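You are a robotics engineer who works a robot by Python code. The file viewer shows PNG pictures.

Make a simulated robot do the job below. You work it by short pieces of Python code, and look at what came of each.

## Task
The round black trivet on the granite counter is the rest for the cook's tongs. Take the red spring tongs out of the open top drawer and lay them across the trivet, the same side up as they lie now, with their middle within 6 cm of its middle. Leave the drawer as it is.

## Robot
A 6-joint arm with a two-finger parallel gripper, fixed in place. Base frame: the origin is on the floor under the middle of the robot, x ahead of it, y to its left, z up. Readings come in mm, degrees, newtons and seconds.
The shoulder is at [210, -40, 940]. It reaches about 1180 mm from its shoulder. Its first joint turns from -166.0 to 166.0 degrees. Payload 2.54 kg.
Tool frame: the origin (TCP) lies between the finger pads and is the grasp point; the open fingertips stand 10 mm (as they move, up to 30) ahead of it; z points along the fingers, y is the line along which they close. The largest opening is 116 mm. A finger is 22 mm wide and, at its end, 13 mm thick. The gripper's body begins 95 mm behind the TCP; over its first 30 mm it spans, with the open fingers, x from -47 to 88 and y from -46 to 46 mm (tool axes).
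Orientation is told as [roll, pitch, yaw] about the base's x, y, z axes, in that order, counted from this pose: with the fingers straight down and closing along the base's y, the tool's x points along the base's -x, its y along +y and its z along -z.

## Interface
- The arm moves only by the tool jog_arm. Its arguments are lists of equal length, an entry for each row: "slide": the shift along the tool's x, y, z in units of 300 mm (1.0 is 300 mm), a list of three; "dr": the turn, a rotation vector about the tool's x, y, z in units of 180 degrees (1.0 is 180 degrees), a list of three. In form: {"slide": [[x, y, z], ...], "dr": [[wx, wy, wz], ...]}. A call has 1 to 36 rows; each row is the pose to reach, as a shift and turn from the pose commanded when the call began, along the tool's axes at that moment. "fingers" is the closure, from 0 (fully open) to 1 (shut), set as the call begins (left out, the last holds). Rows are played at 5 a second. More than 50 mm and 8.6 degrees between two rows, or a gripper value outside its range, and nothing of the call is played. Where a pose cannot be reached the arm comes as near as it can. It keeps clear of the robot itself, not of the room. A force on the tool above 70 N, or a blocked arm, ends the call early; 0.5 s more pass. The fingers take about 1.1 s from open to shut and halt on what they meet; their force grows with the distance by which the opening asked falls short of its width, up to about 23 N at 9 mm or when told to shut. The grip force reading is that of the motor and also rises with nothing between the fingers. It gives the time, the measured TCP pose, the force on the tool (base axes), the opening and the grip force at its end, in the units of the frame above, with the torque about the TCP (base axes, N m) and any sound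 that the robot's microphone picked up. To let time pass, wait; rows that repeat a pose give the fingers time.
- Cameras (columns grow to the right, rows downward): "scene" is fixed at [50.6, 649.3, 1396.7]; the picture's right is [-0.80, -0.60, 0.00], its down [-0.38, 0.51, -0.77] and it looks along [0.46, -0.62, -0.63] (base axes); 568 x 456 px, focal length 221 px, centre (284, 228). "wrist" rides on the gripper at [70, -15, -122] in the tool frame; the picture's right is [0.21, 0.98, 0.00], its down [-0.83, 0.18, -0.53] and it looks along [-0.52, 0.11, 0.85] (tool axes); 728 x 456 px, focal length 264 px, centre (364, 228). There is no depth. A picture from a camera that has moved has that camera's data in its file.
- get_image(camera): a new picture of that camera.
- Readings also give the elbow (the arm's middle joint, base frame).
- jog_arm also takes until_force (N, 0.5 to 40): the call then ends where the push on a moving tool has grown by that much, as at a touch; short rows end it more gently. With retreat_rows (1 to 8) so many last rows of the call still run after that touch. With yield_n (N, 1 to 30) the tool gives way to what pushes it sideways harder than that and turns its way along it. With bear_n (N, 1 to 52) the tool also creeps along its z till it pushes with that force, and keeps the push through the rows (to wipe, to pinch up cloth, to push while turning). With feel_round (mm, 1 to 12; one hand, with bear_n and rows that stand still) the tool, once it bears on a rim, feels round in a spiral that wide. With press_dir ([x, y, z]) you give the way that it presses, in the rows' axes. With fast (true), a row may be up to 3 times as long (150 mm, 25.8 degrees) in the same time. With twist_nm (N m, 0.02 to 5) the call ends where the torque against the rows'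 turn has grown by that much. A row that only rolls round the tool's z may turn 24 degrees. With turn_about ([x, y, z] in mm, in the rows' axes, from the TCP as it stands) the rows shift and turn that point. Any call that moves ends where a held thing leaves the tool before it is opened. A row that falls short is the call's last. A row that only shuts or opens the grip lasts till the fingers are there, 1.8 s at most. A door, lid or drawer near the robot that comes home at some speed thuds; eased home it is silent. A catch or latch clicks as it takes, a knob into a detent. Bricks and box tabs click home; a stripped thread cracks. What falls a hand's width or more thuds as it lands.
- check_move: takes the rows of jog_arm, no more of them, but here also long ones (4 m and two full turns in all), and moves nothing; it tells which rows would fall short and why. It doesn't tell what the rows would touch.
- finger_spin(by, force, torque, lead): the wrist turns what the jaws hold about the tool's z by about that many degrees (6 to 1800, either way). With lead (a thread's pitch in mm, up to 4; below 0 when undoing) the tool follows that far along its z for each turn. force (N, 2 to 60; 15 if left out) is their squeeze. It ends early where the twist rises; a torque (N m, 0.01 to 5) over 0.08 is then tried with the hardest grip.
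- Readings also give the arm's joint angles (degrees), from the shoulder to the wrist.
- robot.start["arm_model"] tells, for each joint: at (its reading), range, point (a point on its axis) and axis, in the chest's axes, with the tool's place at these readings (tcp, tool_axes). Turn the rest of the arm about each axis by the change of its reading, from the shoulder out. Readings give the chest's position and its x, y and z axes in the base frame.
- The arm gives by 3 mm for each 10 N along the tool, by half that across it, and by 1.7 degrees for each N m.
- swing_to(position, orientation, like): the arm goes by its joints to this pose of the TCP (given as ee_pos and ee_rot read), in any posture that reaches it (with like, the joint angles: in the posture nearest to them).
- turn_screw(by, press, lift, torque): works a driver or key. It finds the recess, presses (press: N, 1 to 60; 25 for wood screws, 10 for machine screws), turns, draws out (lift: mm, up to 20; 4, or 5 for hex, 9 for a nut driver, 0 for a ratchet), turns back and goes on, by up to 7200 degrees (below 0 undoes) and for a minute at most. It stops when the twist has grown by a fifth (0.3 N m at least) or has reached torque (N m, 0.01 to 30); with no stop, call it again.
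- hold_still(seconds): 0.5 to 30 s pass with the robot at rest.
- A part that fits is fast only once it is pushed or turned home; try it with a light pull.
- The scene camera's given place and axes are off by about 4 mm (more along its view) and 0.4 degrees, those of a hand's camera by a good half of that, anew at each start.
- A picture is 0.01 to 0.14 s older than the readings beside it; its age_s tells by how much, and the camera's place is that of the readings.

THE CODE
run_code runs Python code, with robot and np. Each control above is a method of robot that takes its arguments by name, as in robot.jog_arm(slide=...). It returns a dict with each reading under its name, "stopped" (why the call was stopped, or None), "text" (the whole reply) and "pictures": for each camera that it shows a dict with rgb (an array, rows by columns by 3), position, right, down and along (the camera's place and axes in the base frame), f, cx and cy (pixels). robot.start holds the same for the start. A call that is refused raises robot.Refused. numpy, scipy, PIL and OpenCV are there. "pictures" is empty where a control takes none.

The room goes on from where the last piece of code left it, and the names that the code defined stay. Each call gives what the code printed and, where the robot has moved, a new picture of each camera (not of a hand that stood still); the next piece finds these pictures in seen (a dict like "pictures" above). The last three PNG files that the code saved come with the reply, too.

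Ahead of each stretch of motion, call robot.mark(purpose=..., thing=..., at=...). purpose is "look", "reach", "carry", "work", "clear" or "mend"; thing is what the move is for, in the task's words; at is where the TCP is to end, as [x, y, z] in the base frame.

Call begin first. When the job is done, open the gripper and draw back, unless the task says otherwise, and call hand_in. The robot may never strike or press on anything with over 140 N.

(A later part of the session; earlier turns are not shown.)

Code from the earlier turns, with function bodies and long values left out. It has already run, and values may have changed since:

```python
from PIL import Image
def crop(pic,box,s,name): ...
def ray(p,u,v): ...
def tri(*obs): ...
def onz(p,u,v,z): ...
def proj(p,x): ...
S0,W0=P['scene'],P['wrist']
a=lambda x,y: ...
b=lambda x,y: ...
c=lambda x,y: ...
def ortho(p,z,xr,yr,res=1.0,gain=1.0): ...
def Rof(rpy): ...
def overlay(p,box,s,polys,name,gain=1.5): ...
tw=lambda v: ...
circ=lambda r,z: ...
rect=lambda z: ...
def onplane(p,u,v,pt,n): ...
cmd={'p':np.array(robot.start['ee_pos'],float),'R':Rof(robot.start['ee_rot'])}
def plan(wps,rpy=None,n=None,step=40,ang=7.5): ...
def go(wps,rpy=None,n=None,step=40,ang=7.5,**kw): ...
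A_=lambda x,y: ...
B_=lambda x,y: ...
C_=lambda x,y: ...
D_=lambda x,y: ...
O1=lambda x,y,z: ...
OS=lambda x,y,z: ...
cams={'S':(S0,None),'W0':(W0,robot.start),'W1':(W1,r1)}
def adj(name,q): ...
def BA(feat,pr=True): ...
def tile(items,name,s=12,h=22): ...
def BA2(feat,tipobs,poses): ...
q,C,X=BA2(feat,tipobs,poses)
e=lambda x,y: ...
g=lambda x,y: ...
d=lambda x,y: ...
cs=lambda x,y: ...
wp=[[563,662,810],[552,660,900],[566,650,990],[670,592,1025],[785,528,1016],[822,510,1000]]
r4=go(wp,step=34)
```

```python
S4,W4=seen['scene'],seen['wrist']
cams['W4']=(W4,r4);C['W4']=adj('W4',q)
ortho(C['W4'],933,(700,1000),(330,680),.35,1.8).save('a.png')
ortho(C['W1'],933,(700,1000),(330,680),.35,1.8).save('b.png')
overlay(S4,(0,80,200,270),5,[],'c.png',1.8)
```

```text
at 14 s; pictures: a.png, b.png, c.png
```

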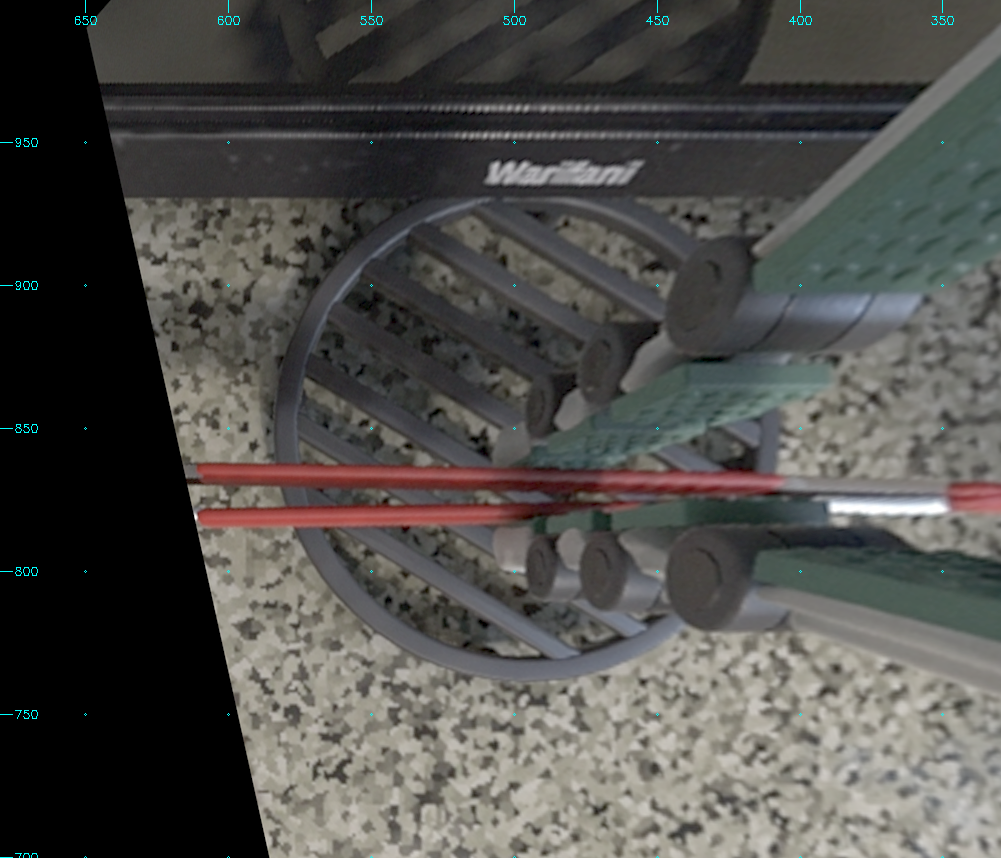

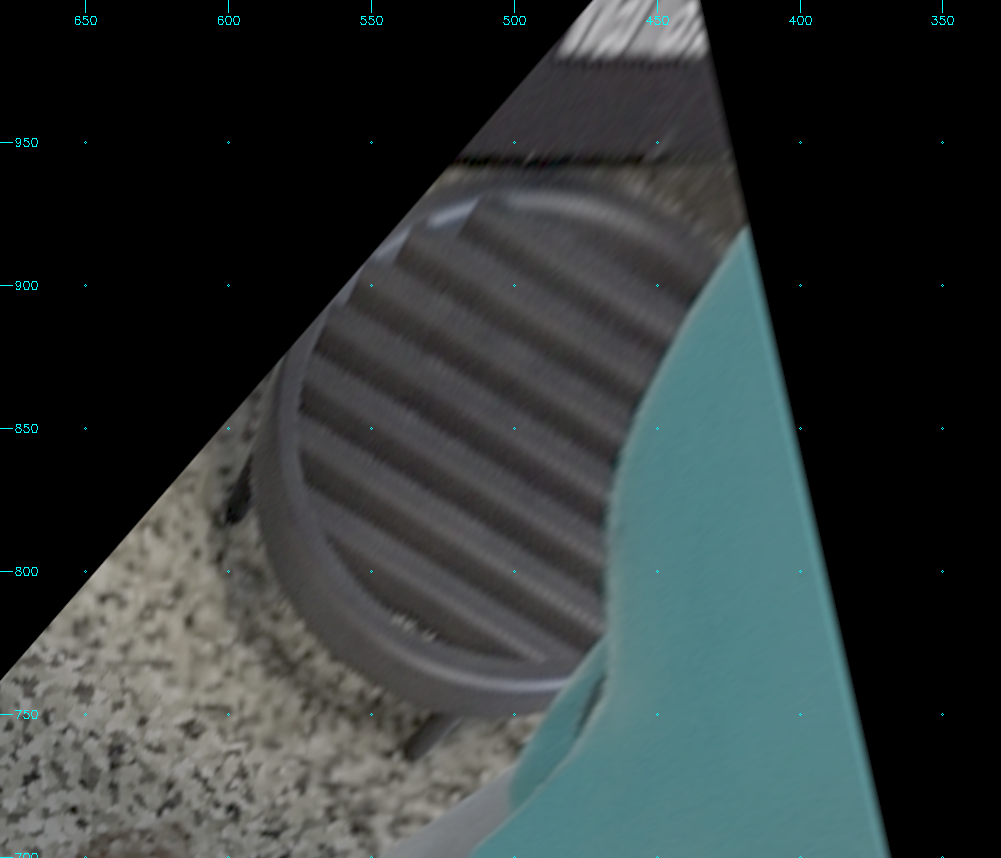

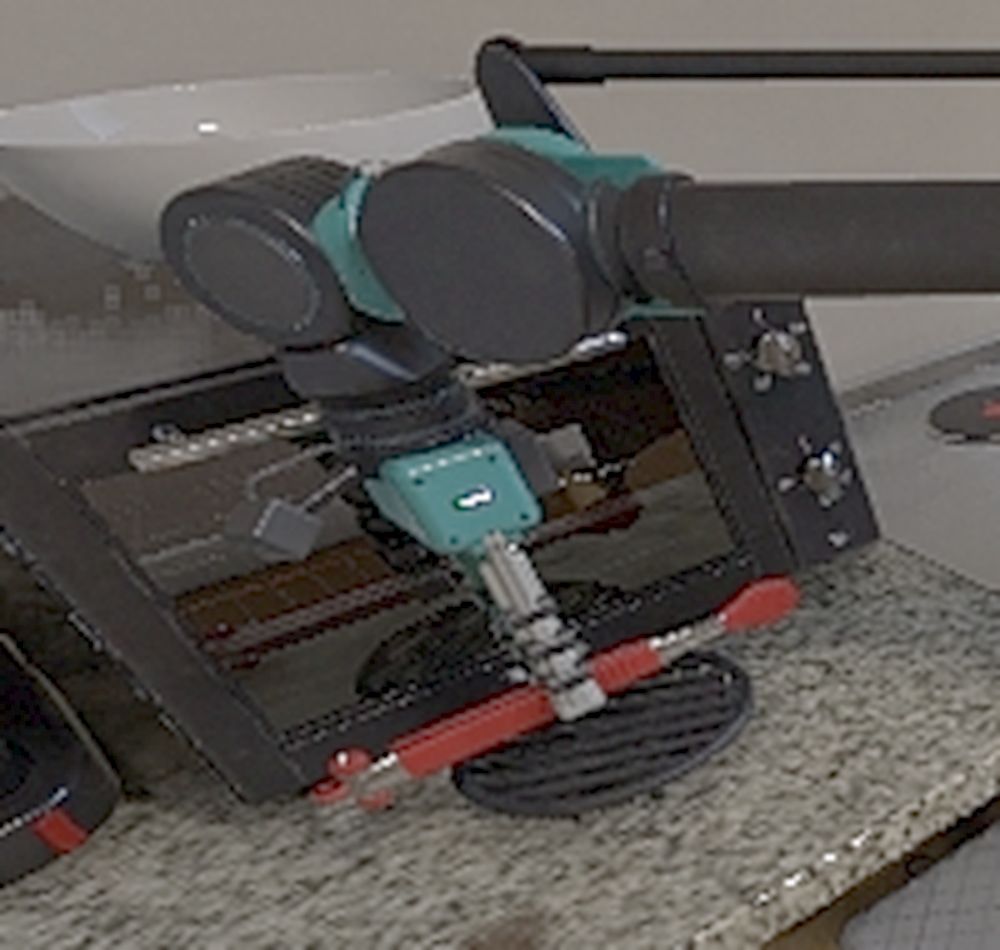

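```python
def gopts(Pp,**kw):
    Pp=np.array(Pp,float)
    r=robot.jog_arm(slide=((Pp-cmd['p'])@cmd['R']/300).tolist(),dr=[[0,0,0]]*len(Pp),**kw)
    cmd['p']=np.array(r['ee_pos'],float) if r['stopped'] else Pp[-1]
    print(r['stopped']);print(r['text']);return r
robot.mark(purpose='carry',thing='red spring tongs',at=[825,506,962])
zs=[996,991,986,981,976,972,969]+list(np.arange(967,952,-1.3))
Pp=[[822+3*min(1,(1000-z)/28),510-5*min(1,(1000-z)/28),z] for z in zs]
r5=gopts(Pp,until_force=3)
```

```text
stopped in row 14: the force on the tool changed by as much as was asked; the commanded pose now lies on the row's line, as far along as the tool got
clock: 17.8
ee_pos: [825.1, 505.8, 961.3]
ee_rot: [0.1, -0.2, -89.9]
force: [-0.7, 0.0, 0.4]
ft_torque: [-0.01, 0.01, 0.01]
width: 12.6
grip_force: 22.2
joint angles: [-41.7, 47.2, 0.0, 94.9, -0.2, 89.9, 131.5]
elbow: [453.1, 176.7, 1244.5]
joints allow a turn about the tool's z of: [40.0, -300.0]
chest position: [210.5, 1.6, 938.9]
chest axes: [[1.0, 0.0, -0.001], [0.0, 1.0, -0.0013], [0.001, 0.0013, 1.0]]
stopped in row 14: the force on the tool changed by as much as was asked; the commanded pose now lies on the row's line, as far along as the tool got
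at 18 s; pictures: scene, wrist
```

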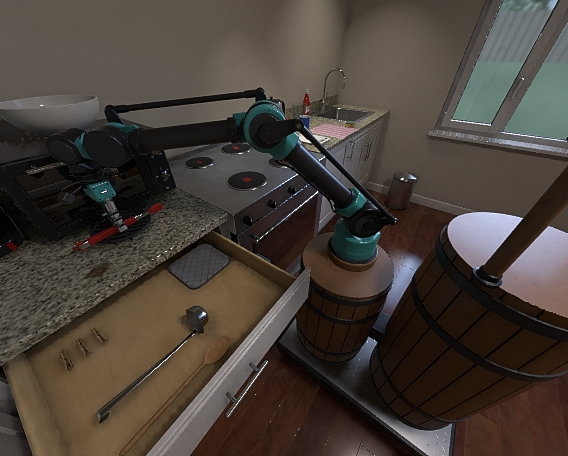

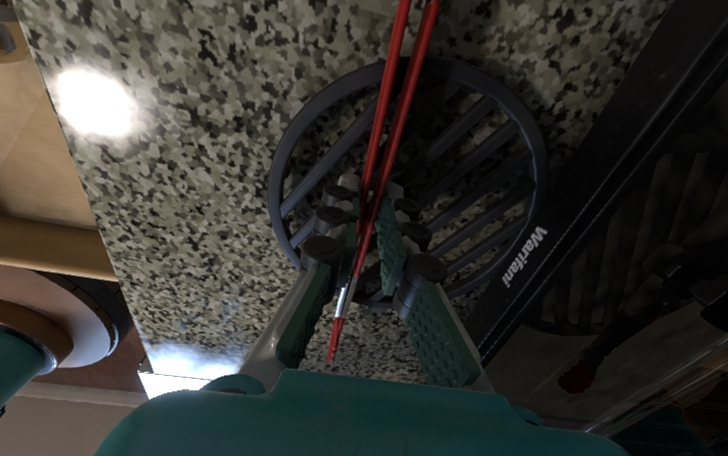

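```python
S5,W5=seen['scene'],seen['wrist']
cams['W5']=(W5,r5);C['W5']=adj('W5',q)
def pair(p1,p2,box,s,name,g=1.8,vert=False):
    ims=[]
    for p in(p1,p2):
        im=Image.fromarray(np.asarray(p['rgb']).astype('uint8')).crop(box);im=np.array(im.resize((im.width*s,im.height*s),Image.LANCZOS))
        ims.append((255*(im/255.)**(1/g)).astype('uint8'))
    Image.fromarray(np.vstack(ims) if vert else np.hstack(ims)).save(name)
pair(W4,W5,(280,0,480,380),3,'a.png')
pair(S4,S5,(50,180,190,260),7,'b.png',vert=True)
ortho(C['W5'],933,(700,1000),(330,680),.35,1.8).save('c.png')
```

```text
at 18 s; pictures: a.png, b.png, c.png
```

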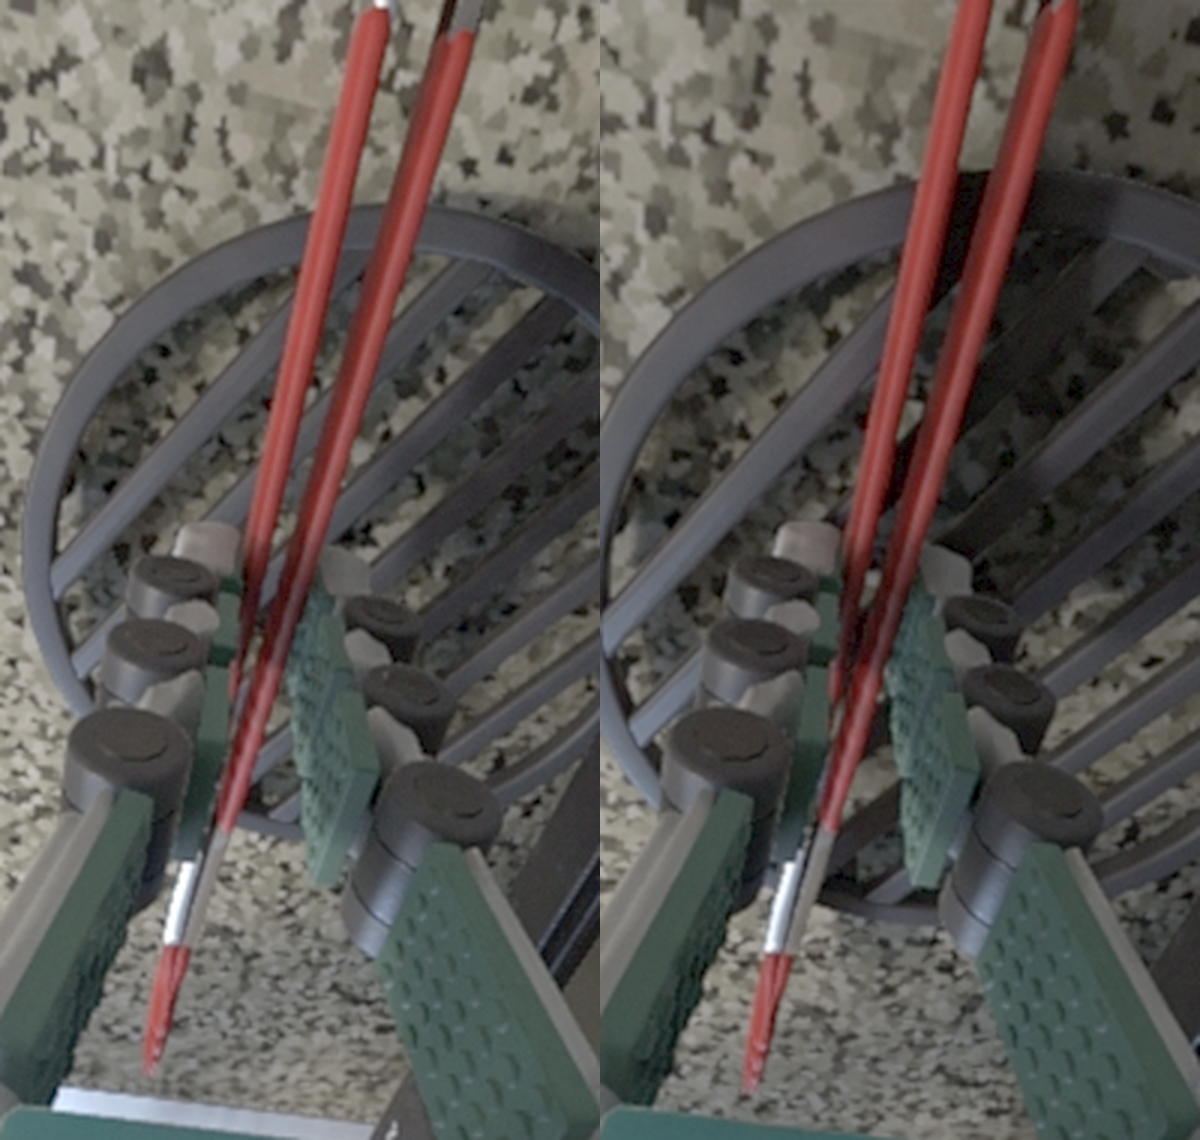

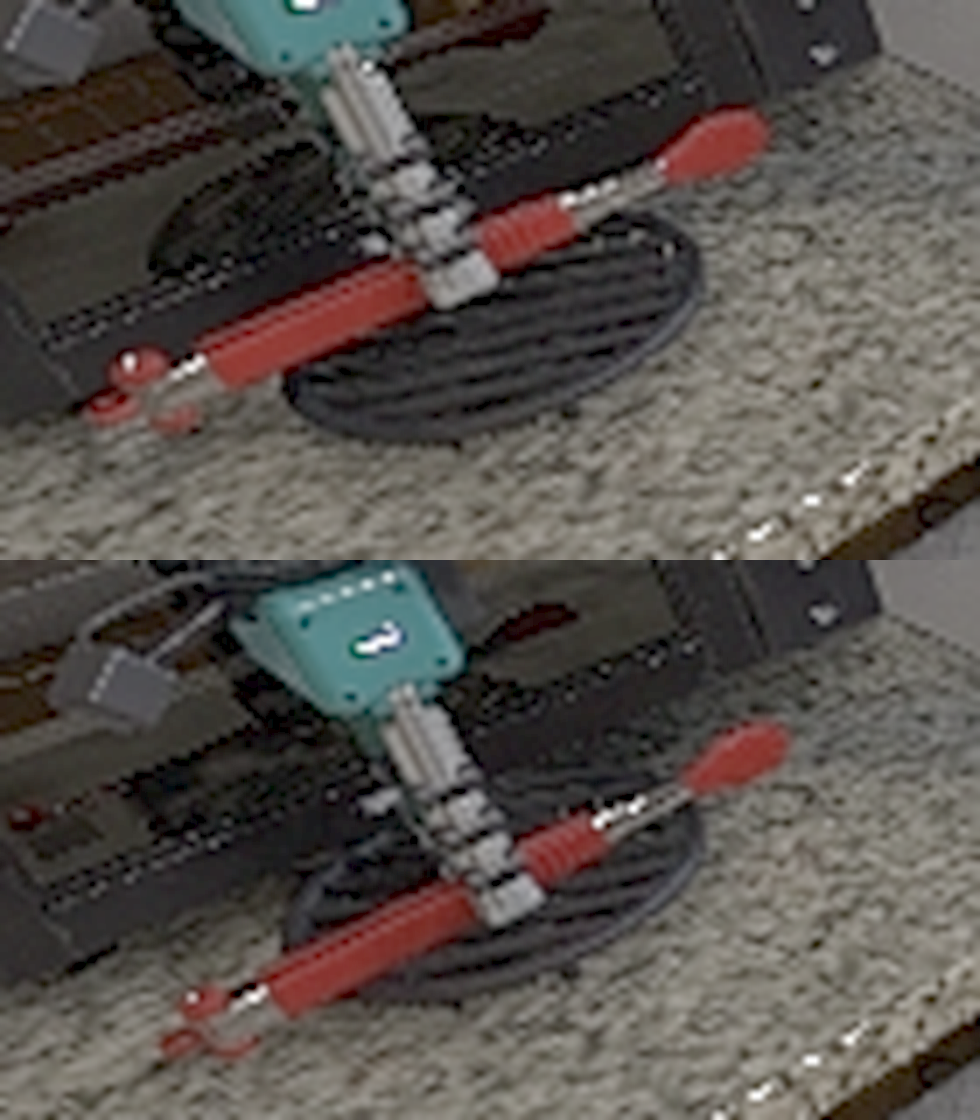

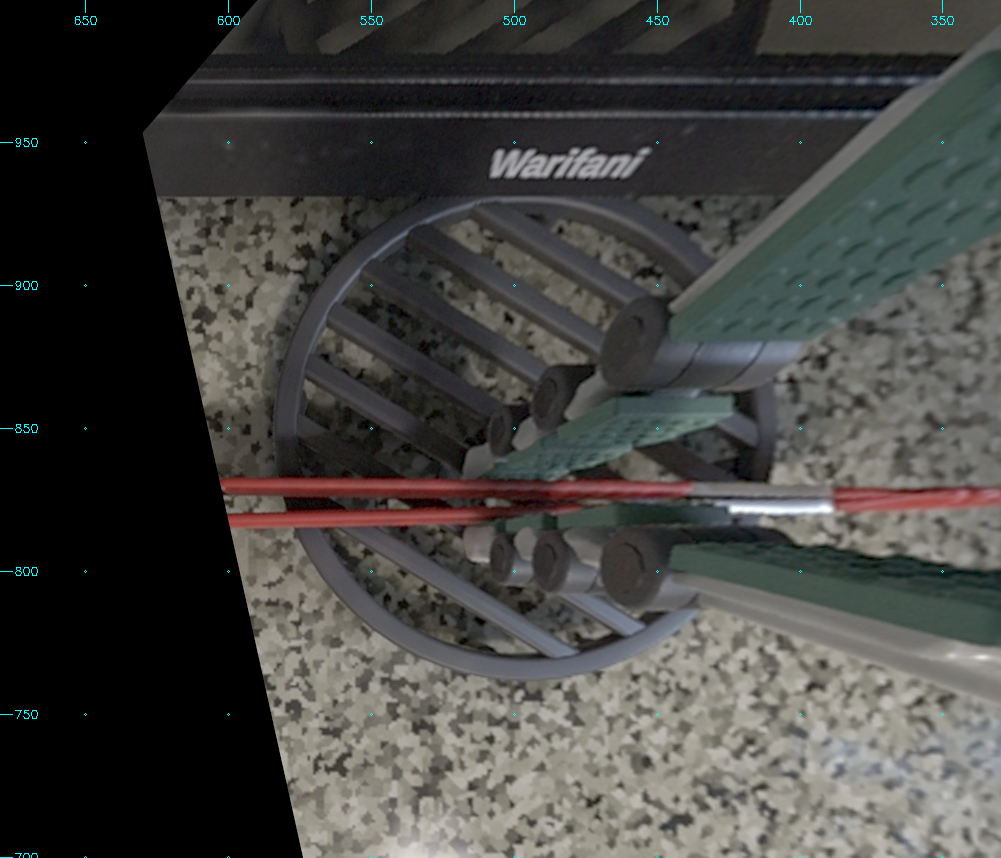

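```python
f=lambda x,y:(C['S'],50+x/7,180+y/7)
for n,p4,p5 in [('ring',(110,407),(180,484)),('pivot top',(132,362),(197,439)),('pivot bottom',(178,422),(232,487)),('grip end top',(207,352),(268,422)),('grip end bottom',(230,388),(292,455)),('grip start top',(558,200),(590,255)),('grip start bottom',(578,235),(610,288)),('head base',(663,170),(688,223)),('tip',(768,128),(790,176)),('finger a',(445,308),(495,368)),('finger b',(498,280),(543,340))]:
    dx=-8 if 'grip' in n else (-18 if 'finger' in n else 0)
    print(n,onplane(*f(*p4),[822+dx,0,0],[1,0,0]).round(1),onplane(*f(*p5),[825+dx,0,0],[1,0,0]).round(1))
print('tip',tri(f(768,128),(C['W4'],280+150/3,1075/3)),tri(f(790,176),(C['W5'],280+150/3,1092/3)))
print('head base',tri(f(663,170),(C['W4'],280+175/3,946/3)),tri(f(688,223),(C['W5'],280+177/3,954/3)))
print('grip end',tri(f(207,352),(C['W4'],280+375/3,10/3)),tri(f(268,422),(C['W5'],280+377/3,-18/3)))
n1=robot.get_image(camera='wrist')['pictures']['wrist']
pair(W5,n1,(280,0,480,380),3,'a.png')
```

```text
ring [822.  635.4 982.8] [825.  633.6 936.8]
pivot top [822.  621.1 996.8] [825.  619.9 952.4]
pivot bottom [822.  621.4 964.7] [825.  620.6 924.8]
grip end top [814.  600.3 992.2] [817.  597.6 950.2]
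grip end bottom [814.  601.3 973.4] [817.  597.7 931. ]
grip start top [814.  461.  992.2] [817.  459.  958.3]
grip start bottom [814.  460.3 972. ] [817.  457.8 937.7]
head base [822.  412.  980.6] [825.  410.9 947.1]
tip [822.  358.2 978.5] [825.  355.8 946.9]
finger a [804.  523.1 971.7] [807. 518. 932.]
finger b [804.  499.9 973.5] [807.  495.5 934.2]
tip (array([819.8, 357.5, 983.5]), [3.8, 3.8]) (array([823.2, 355.4, 951.3]), [3.3, 3.3])
head base (array([818.6, 412.3, 983.7]), [1.4, 1.4]) (array([821.9, 411.3, 949.9]), [1.1, 1.1])
grip end (array([813.4, 600.6, 992.5]), [0.3, 0.3]) (array([815.8, 598.2, 951.1]), [0.6, 0.6])
at 18 s; pictures: a.png
```

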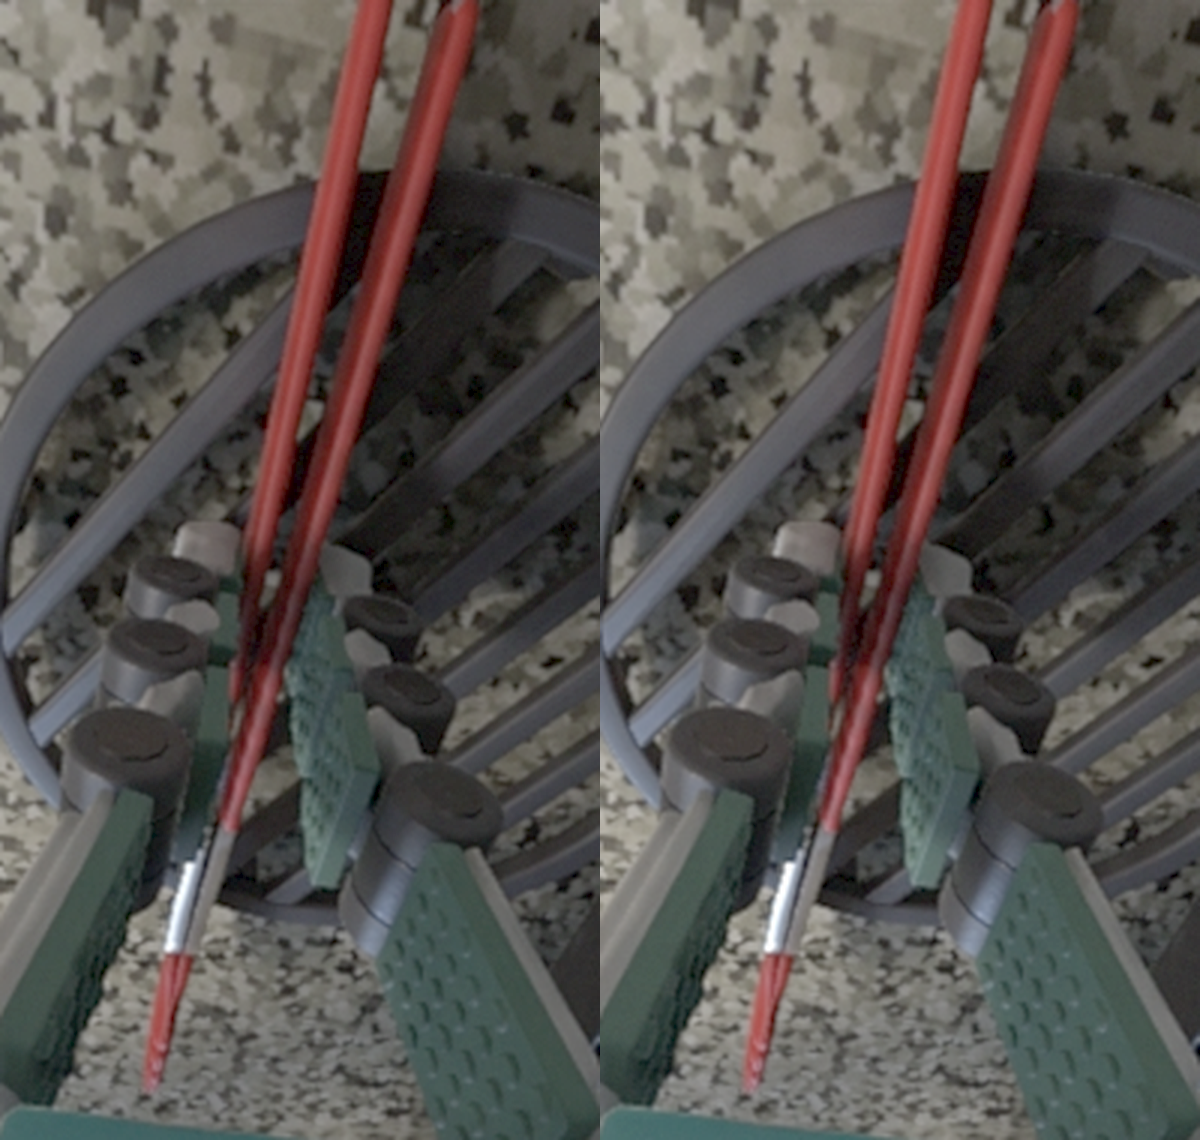

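```python
robot.mark(purpose='clear',thing='red spring tongs',at=[825,506,961])
r6=gopts([cmd['p']]*4,fingers=0.40)
```

```text
None
clock: 19.6
ee_pos: [825.1, 505.7, 961.3]
ee_rot: [-0.1, -0.2, -89.8]
force: [0.0, 0.5, 0.0]
mean force: [-0.09, -0.35, 0.27]
ft_torque: [-0.03, 0.0, 0.03]
width: 69.0
grip_force: 0.0
joint angles: [-41.7, 47.4, 0.0, 94.7, -0.1, 90.2, 131.5]
elbow: [455.7, 177.5, 1242.4]
joints allow a turn about the tool's z of: [40.0, -300.0]
chest position: [210.5, 1.6, 938.9]
chest axes: [[1.0, 0.0, -0.001], [0.0, 1.0, -0.0014], [0.001, 0.0014, 1.0]]
at 20 s; pictures: scene, wrist
```

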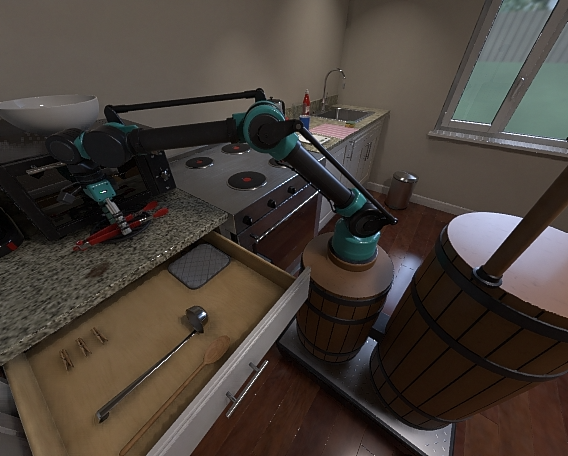

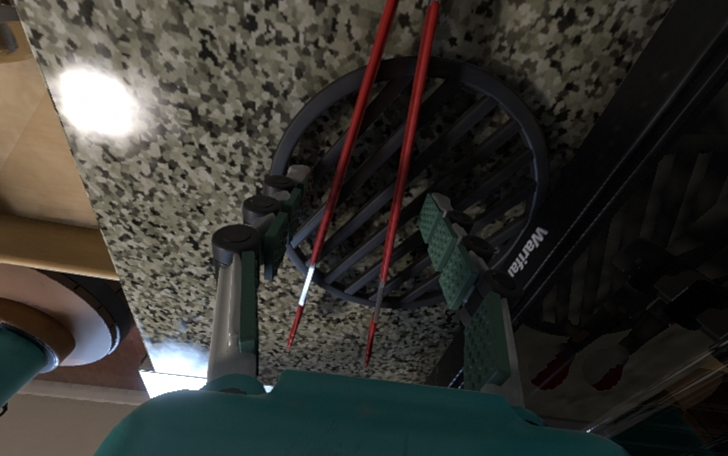

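```python
robot.mark(purpose='clear',thing='red spring tongs',at=[730,520,1120])
r7=go([[823,506,1010],[790,511,1065],[730,520,1120]],step=30,fingers=0.0)
```

```text
clock: 21.9
ee_pos: [728.9, 520.6, 1121.9]
ee_rot: [0.1, -0.3, -89.8]
force: [0.3, 0.6, -0.5]
ft_torque: [0.0, -0.02, 0.03]
width: 115.5
grip_force: 0.1
joint angles: [-47.3, 38.1, 0.0, 78.7, -0.2, 90.0, 137.1]
elbow: [395.0, 165.6, 1288.3]
joints allow a turn about the tool's z of: [30.0, -310.0]
chest position: [210.4, 1.6, 938.9]
chest axes: [[1.0, 0.0, -0.0009], [0.0, 1.0, -0.0014], [0.0009, 0.0014, 1.0]]
at 22 s; pictures: scene, wrist
```

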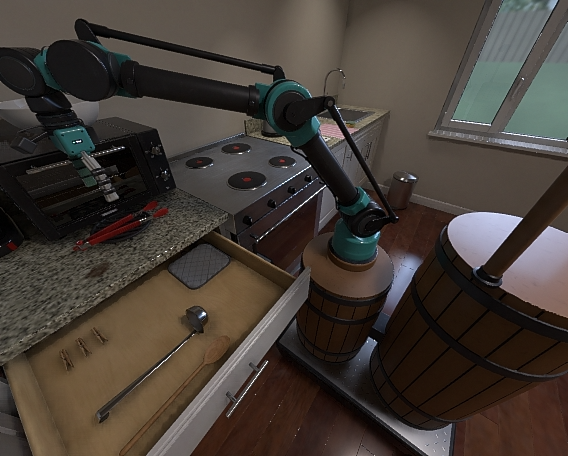

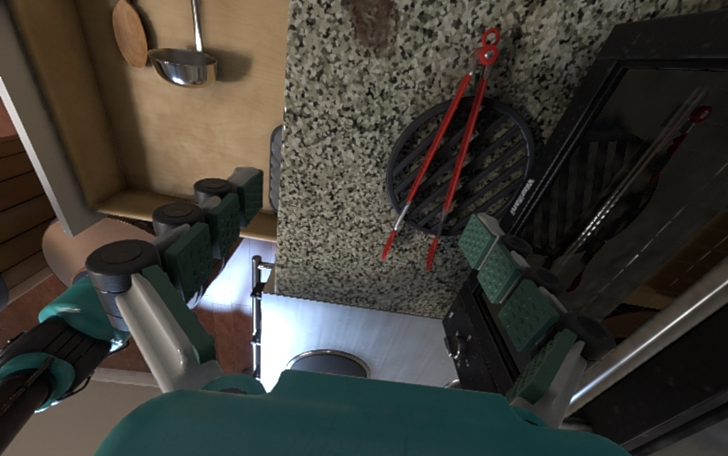

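```python
S7,W7=seen['scene'],seen['wrist']
cams['W7']=(W7,r7);C['W7']=adj('W7',q)
ring=onz(C['W7'],493,27,941);tips=(onz(C['W7'],384,259,943)+onz(C['W7'],428,270,945))/2
mid=(ring+tips)/2;print(ring,tips,mid,'offset',np.linalg.norm(mid[:2]-[848,495]))
ortho(C['W7'],938,(700,1000),(320,680),.4,1.6).save('a.png')
pair(S0,S7,(0,170,320,456),2,'b.png',1.4)
pair(S0,S7,(50,180,190,260),7,'c.png',vert=True)
```

```text
[819.1 639.4 941. ] [825.7 355.  944. ] [822.4 497.2 942.5] offset 25.694357357209682
at 22 s; pictures: a.png, b.png, c.png
```

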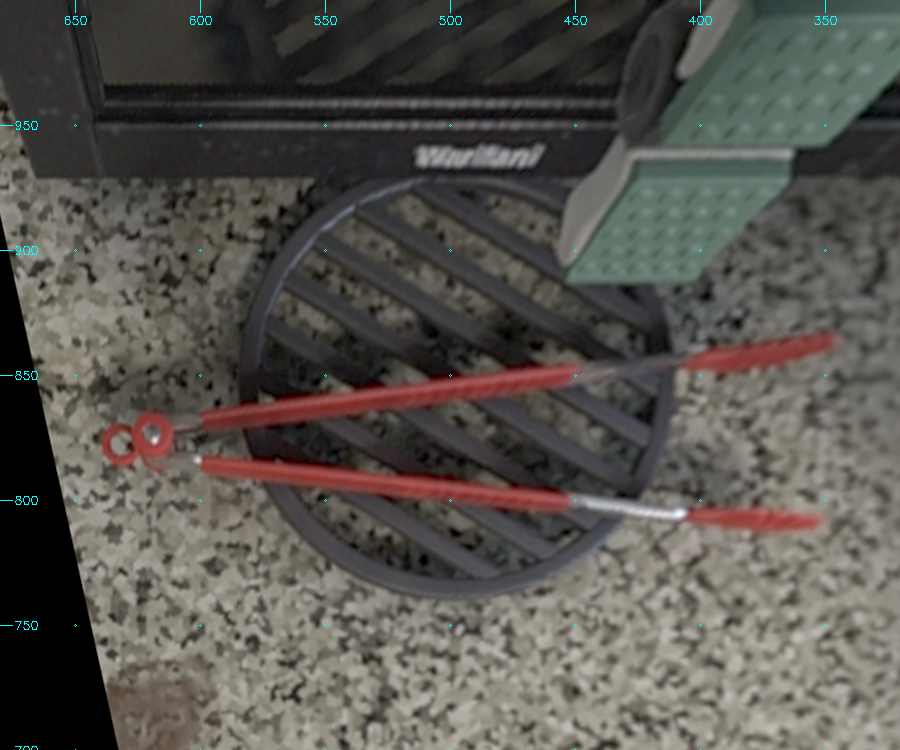

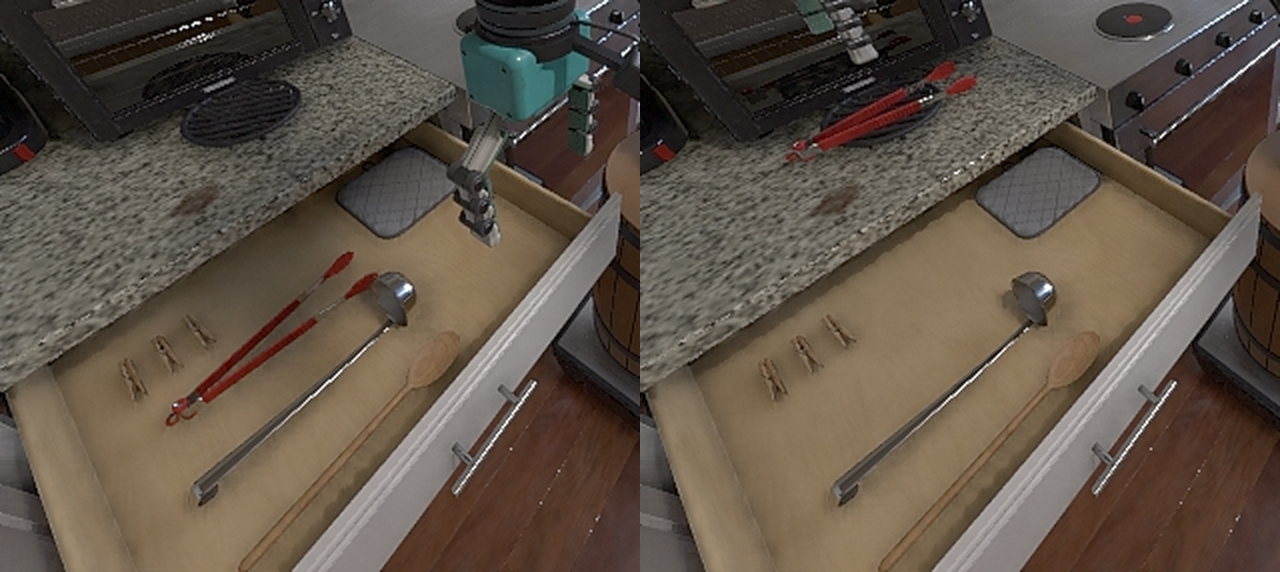

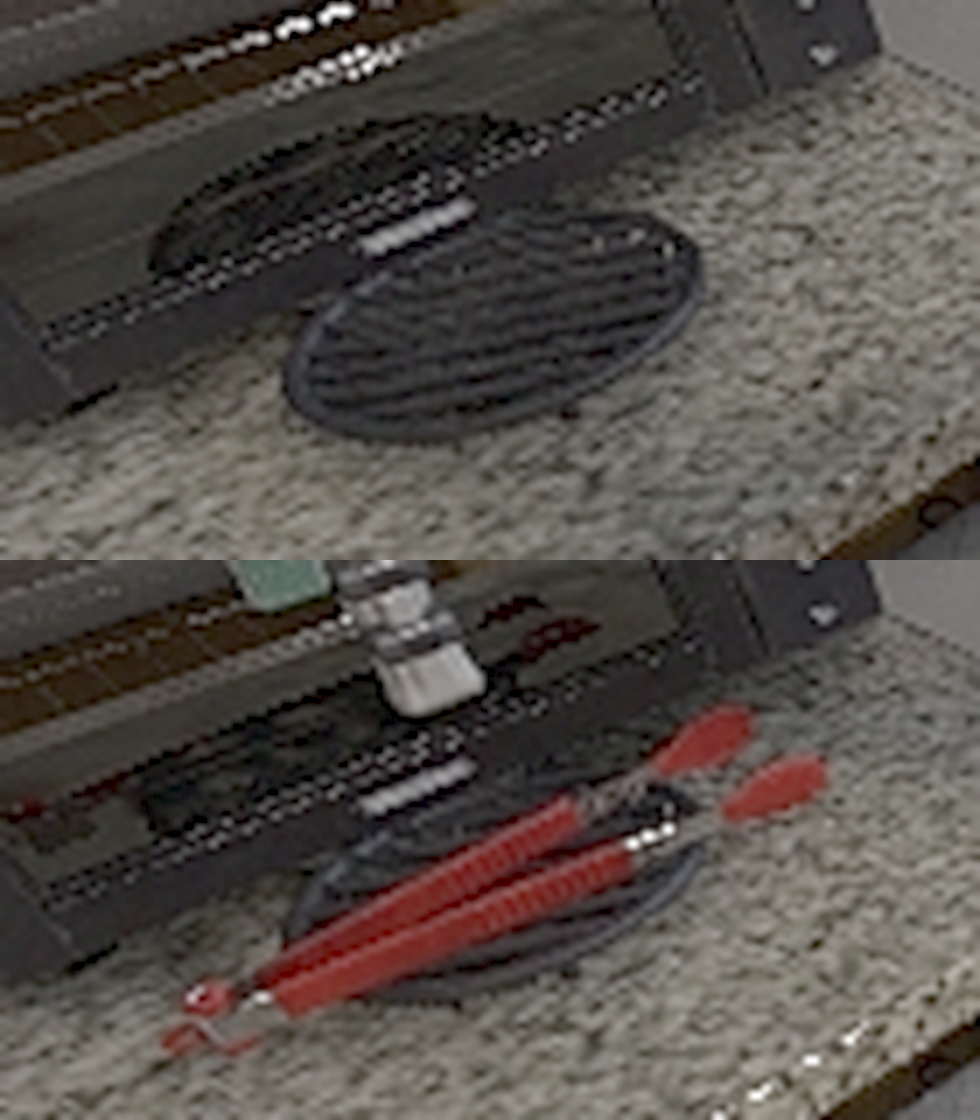

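Request:
hand_in()

```text
Handed in.
```

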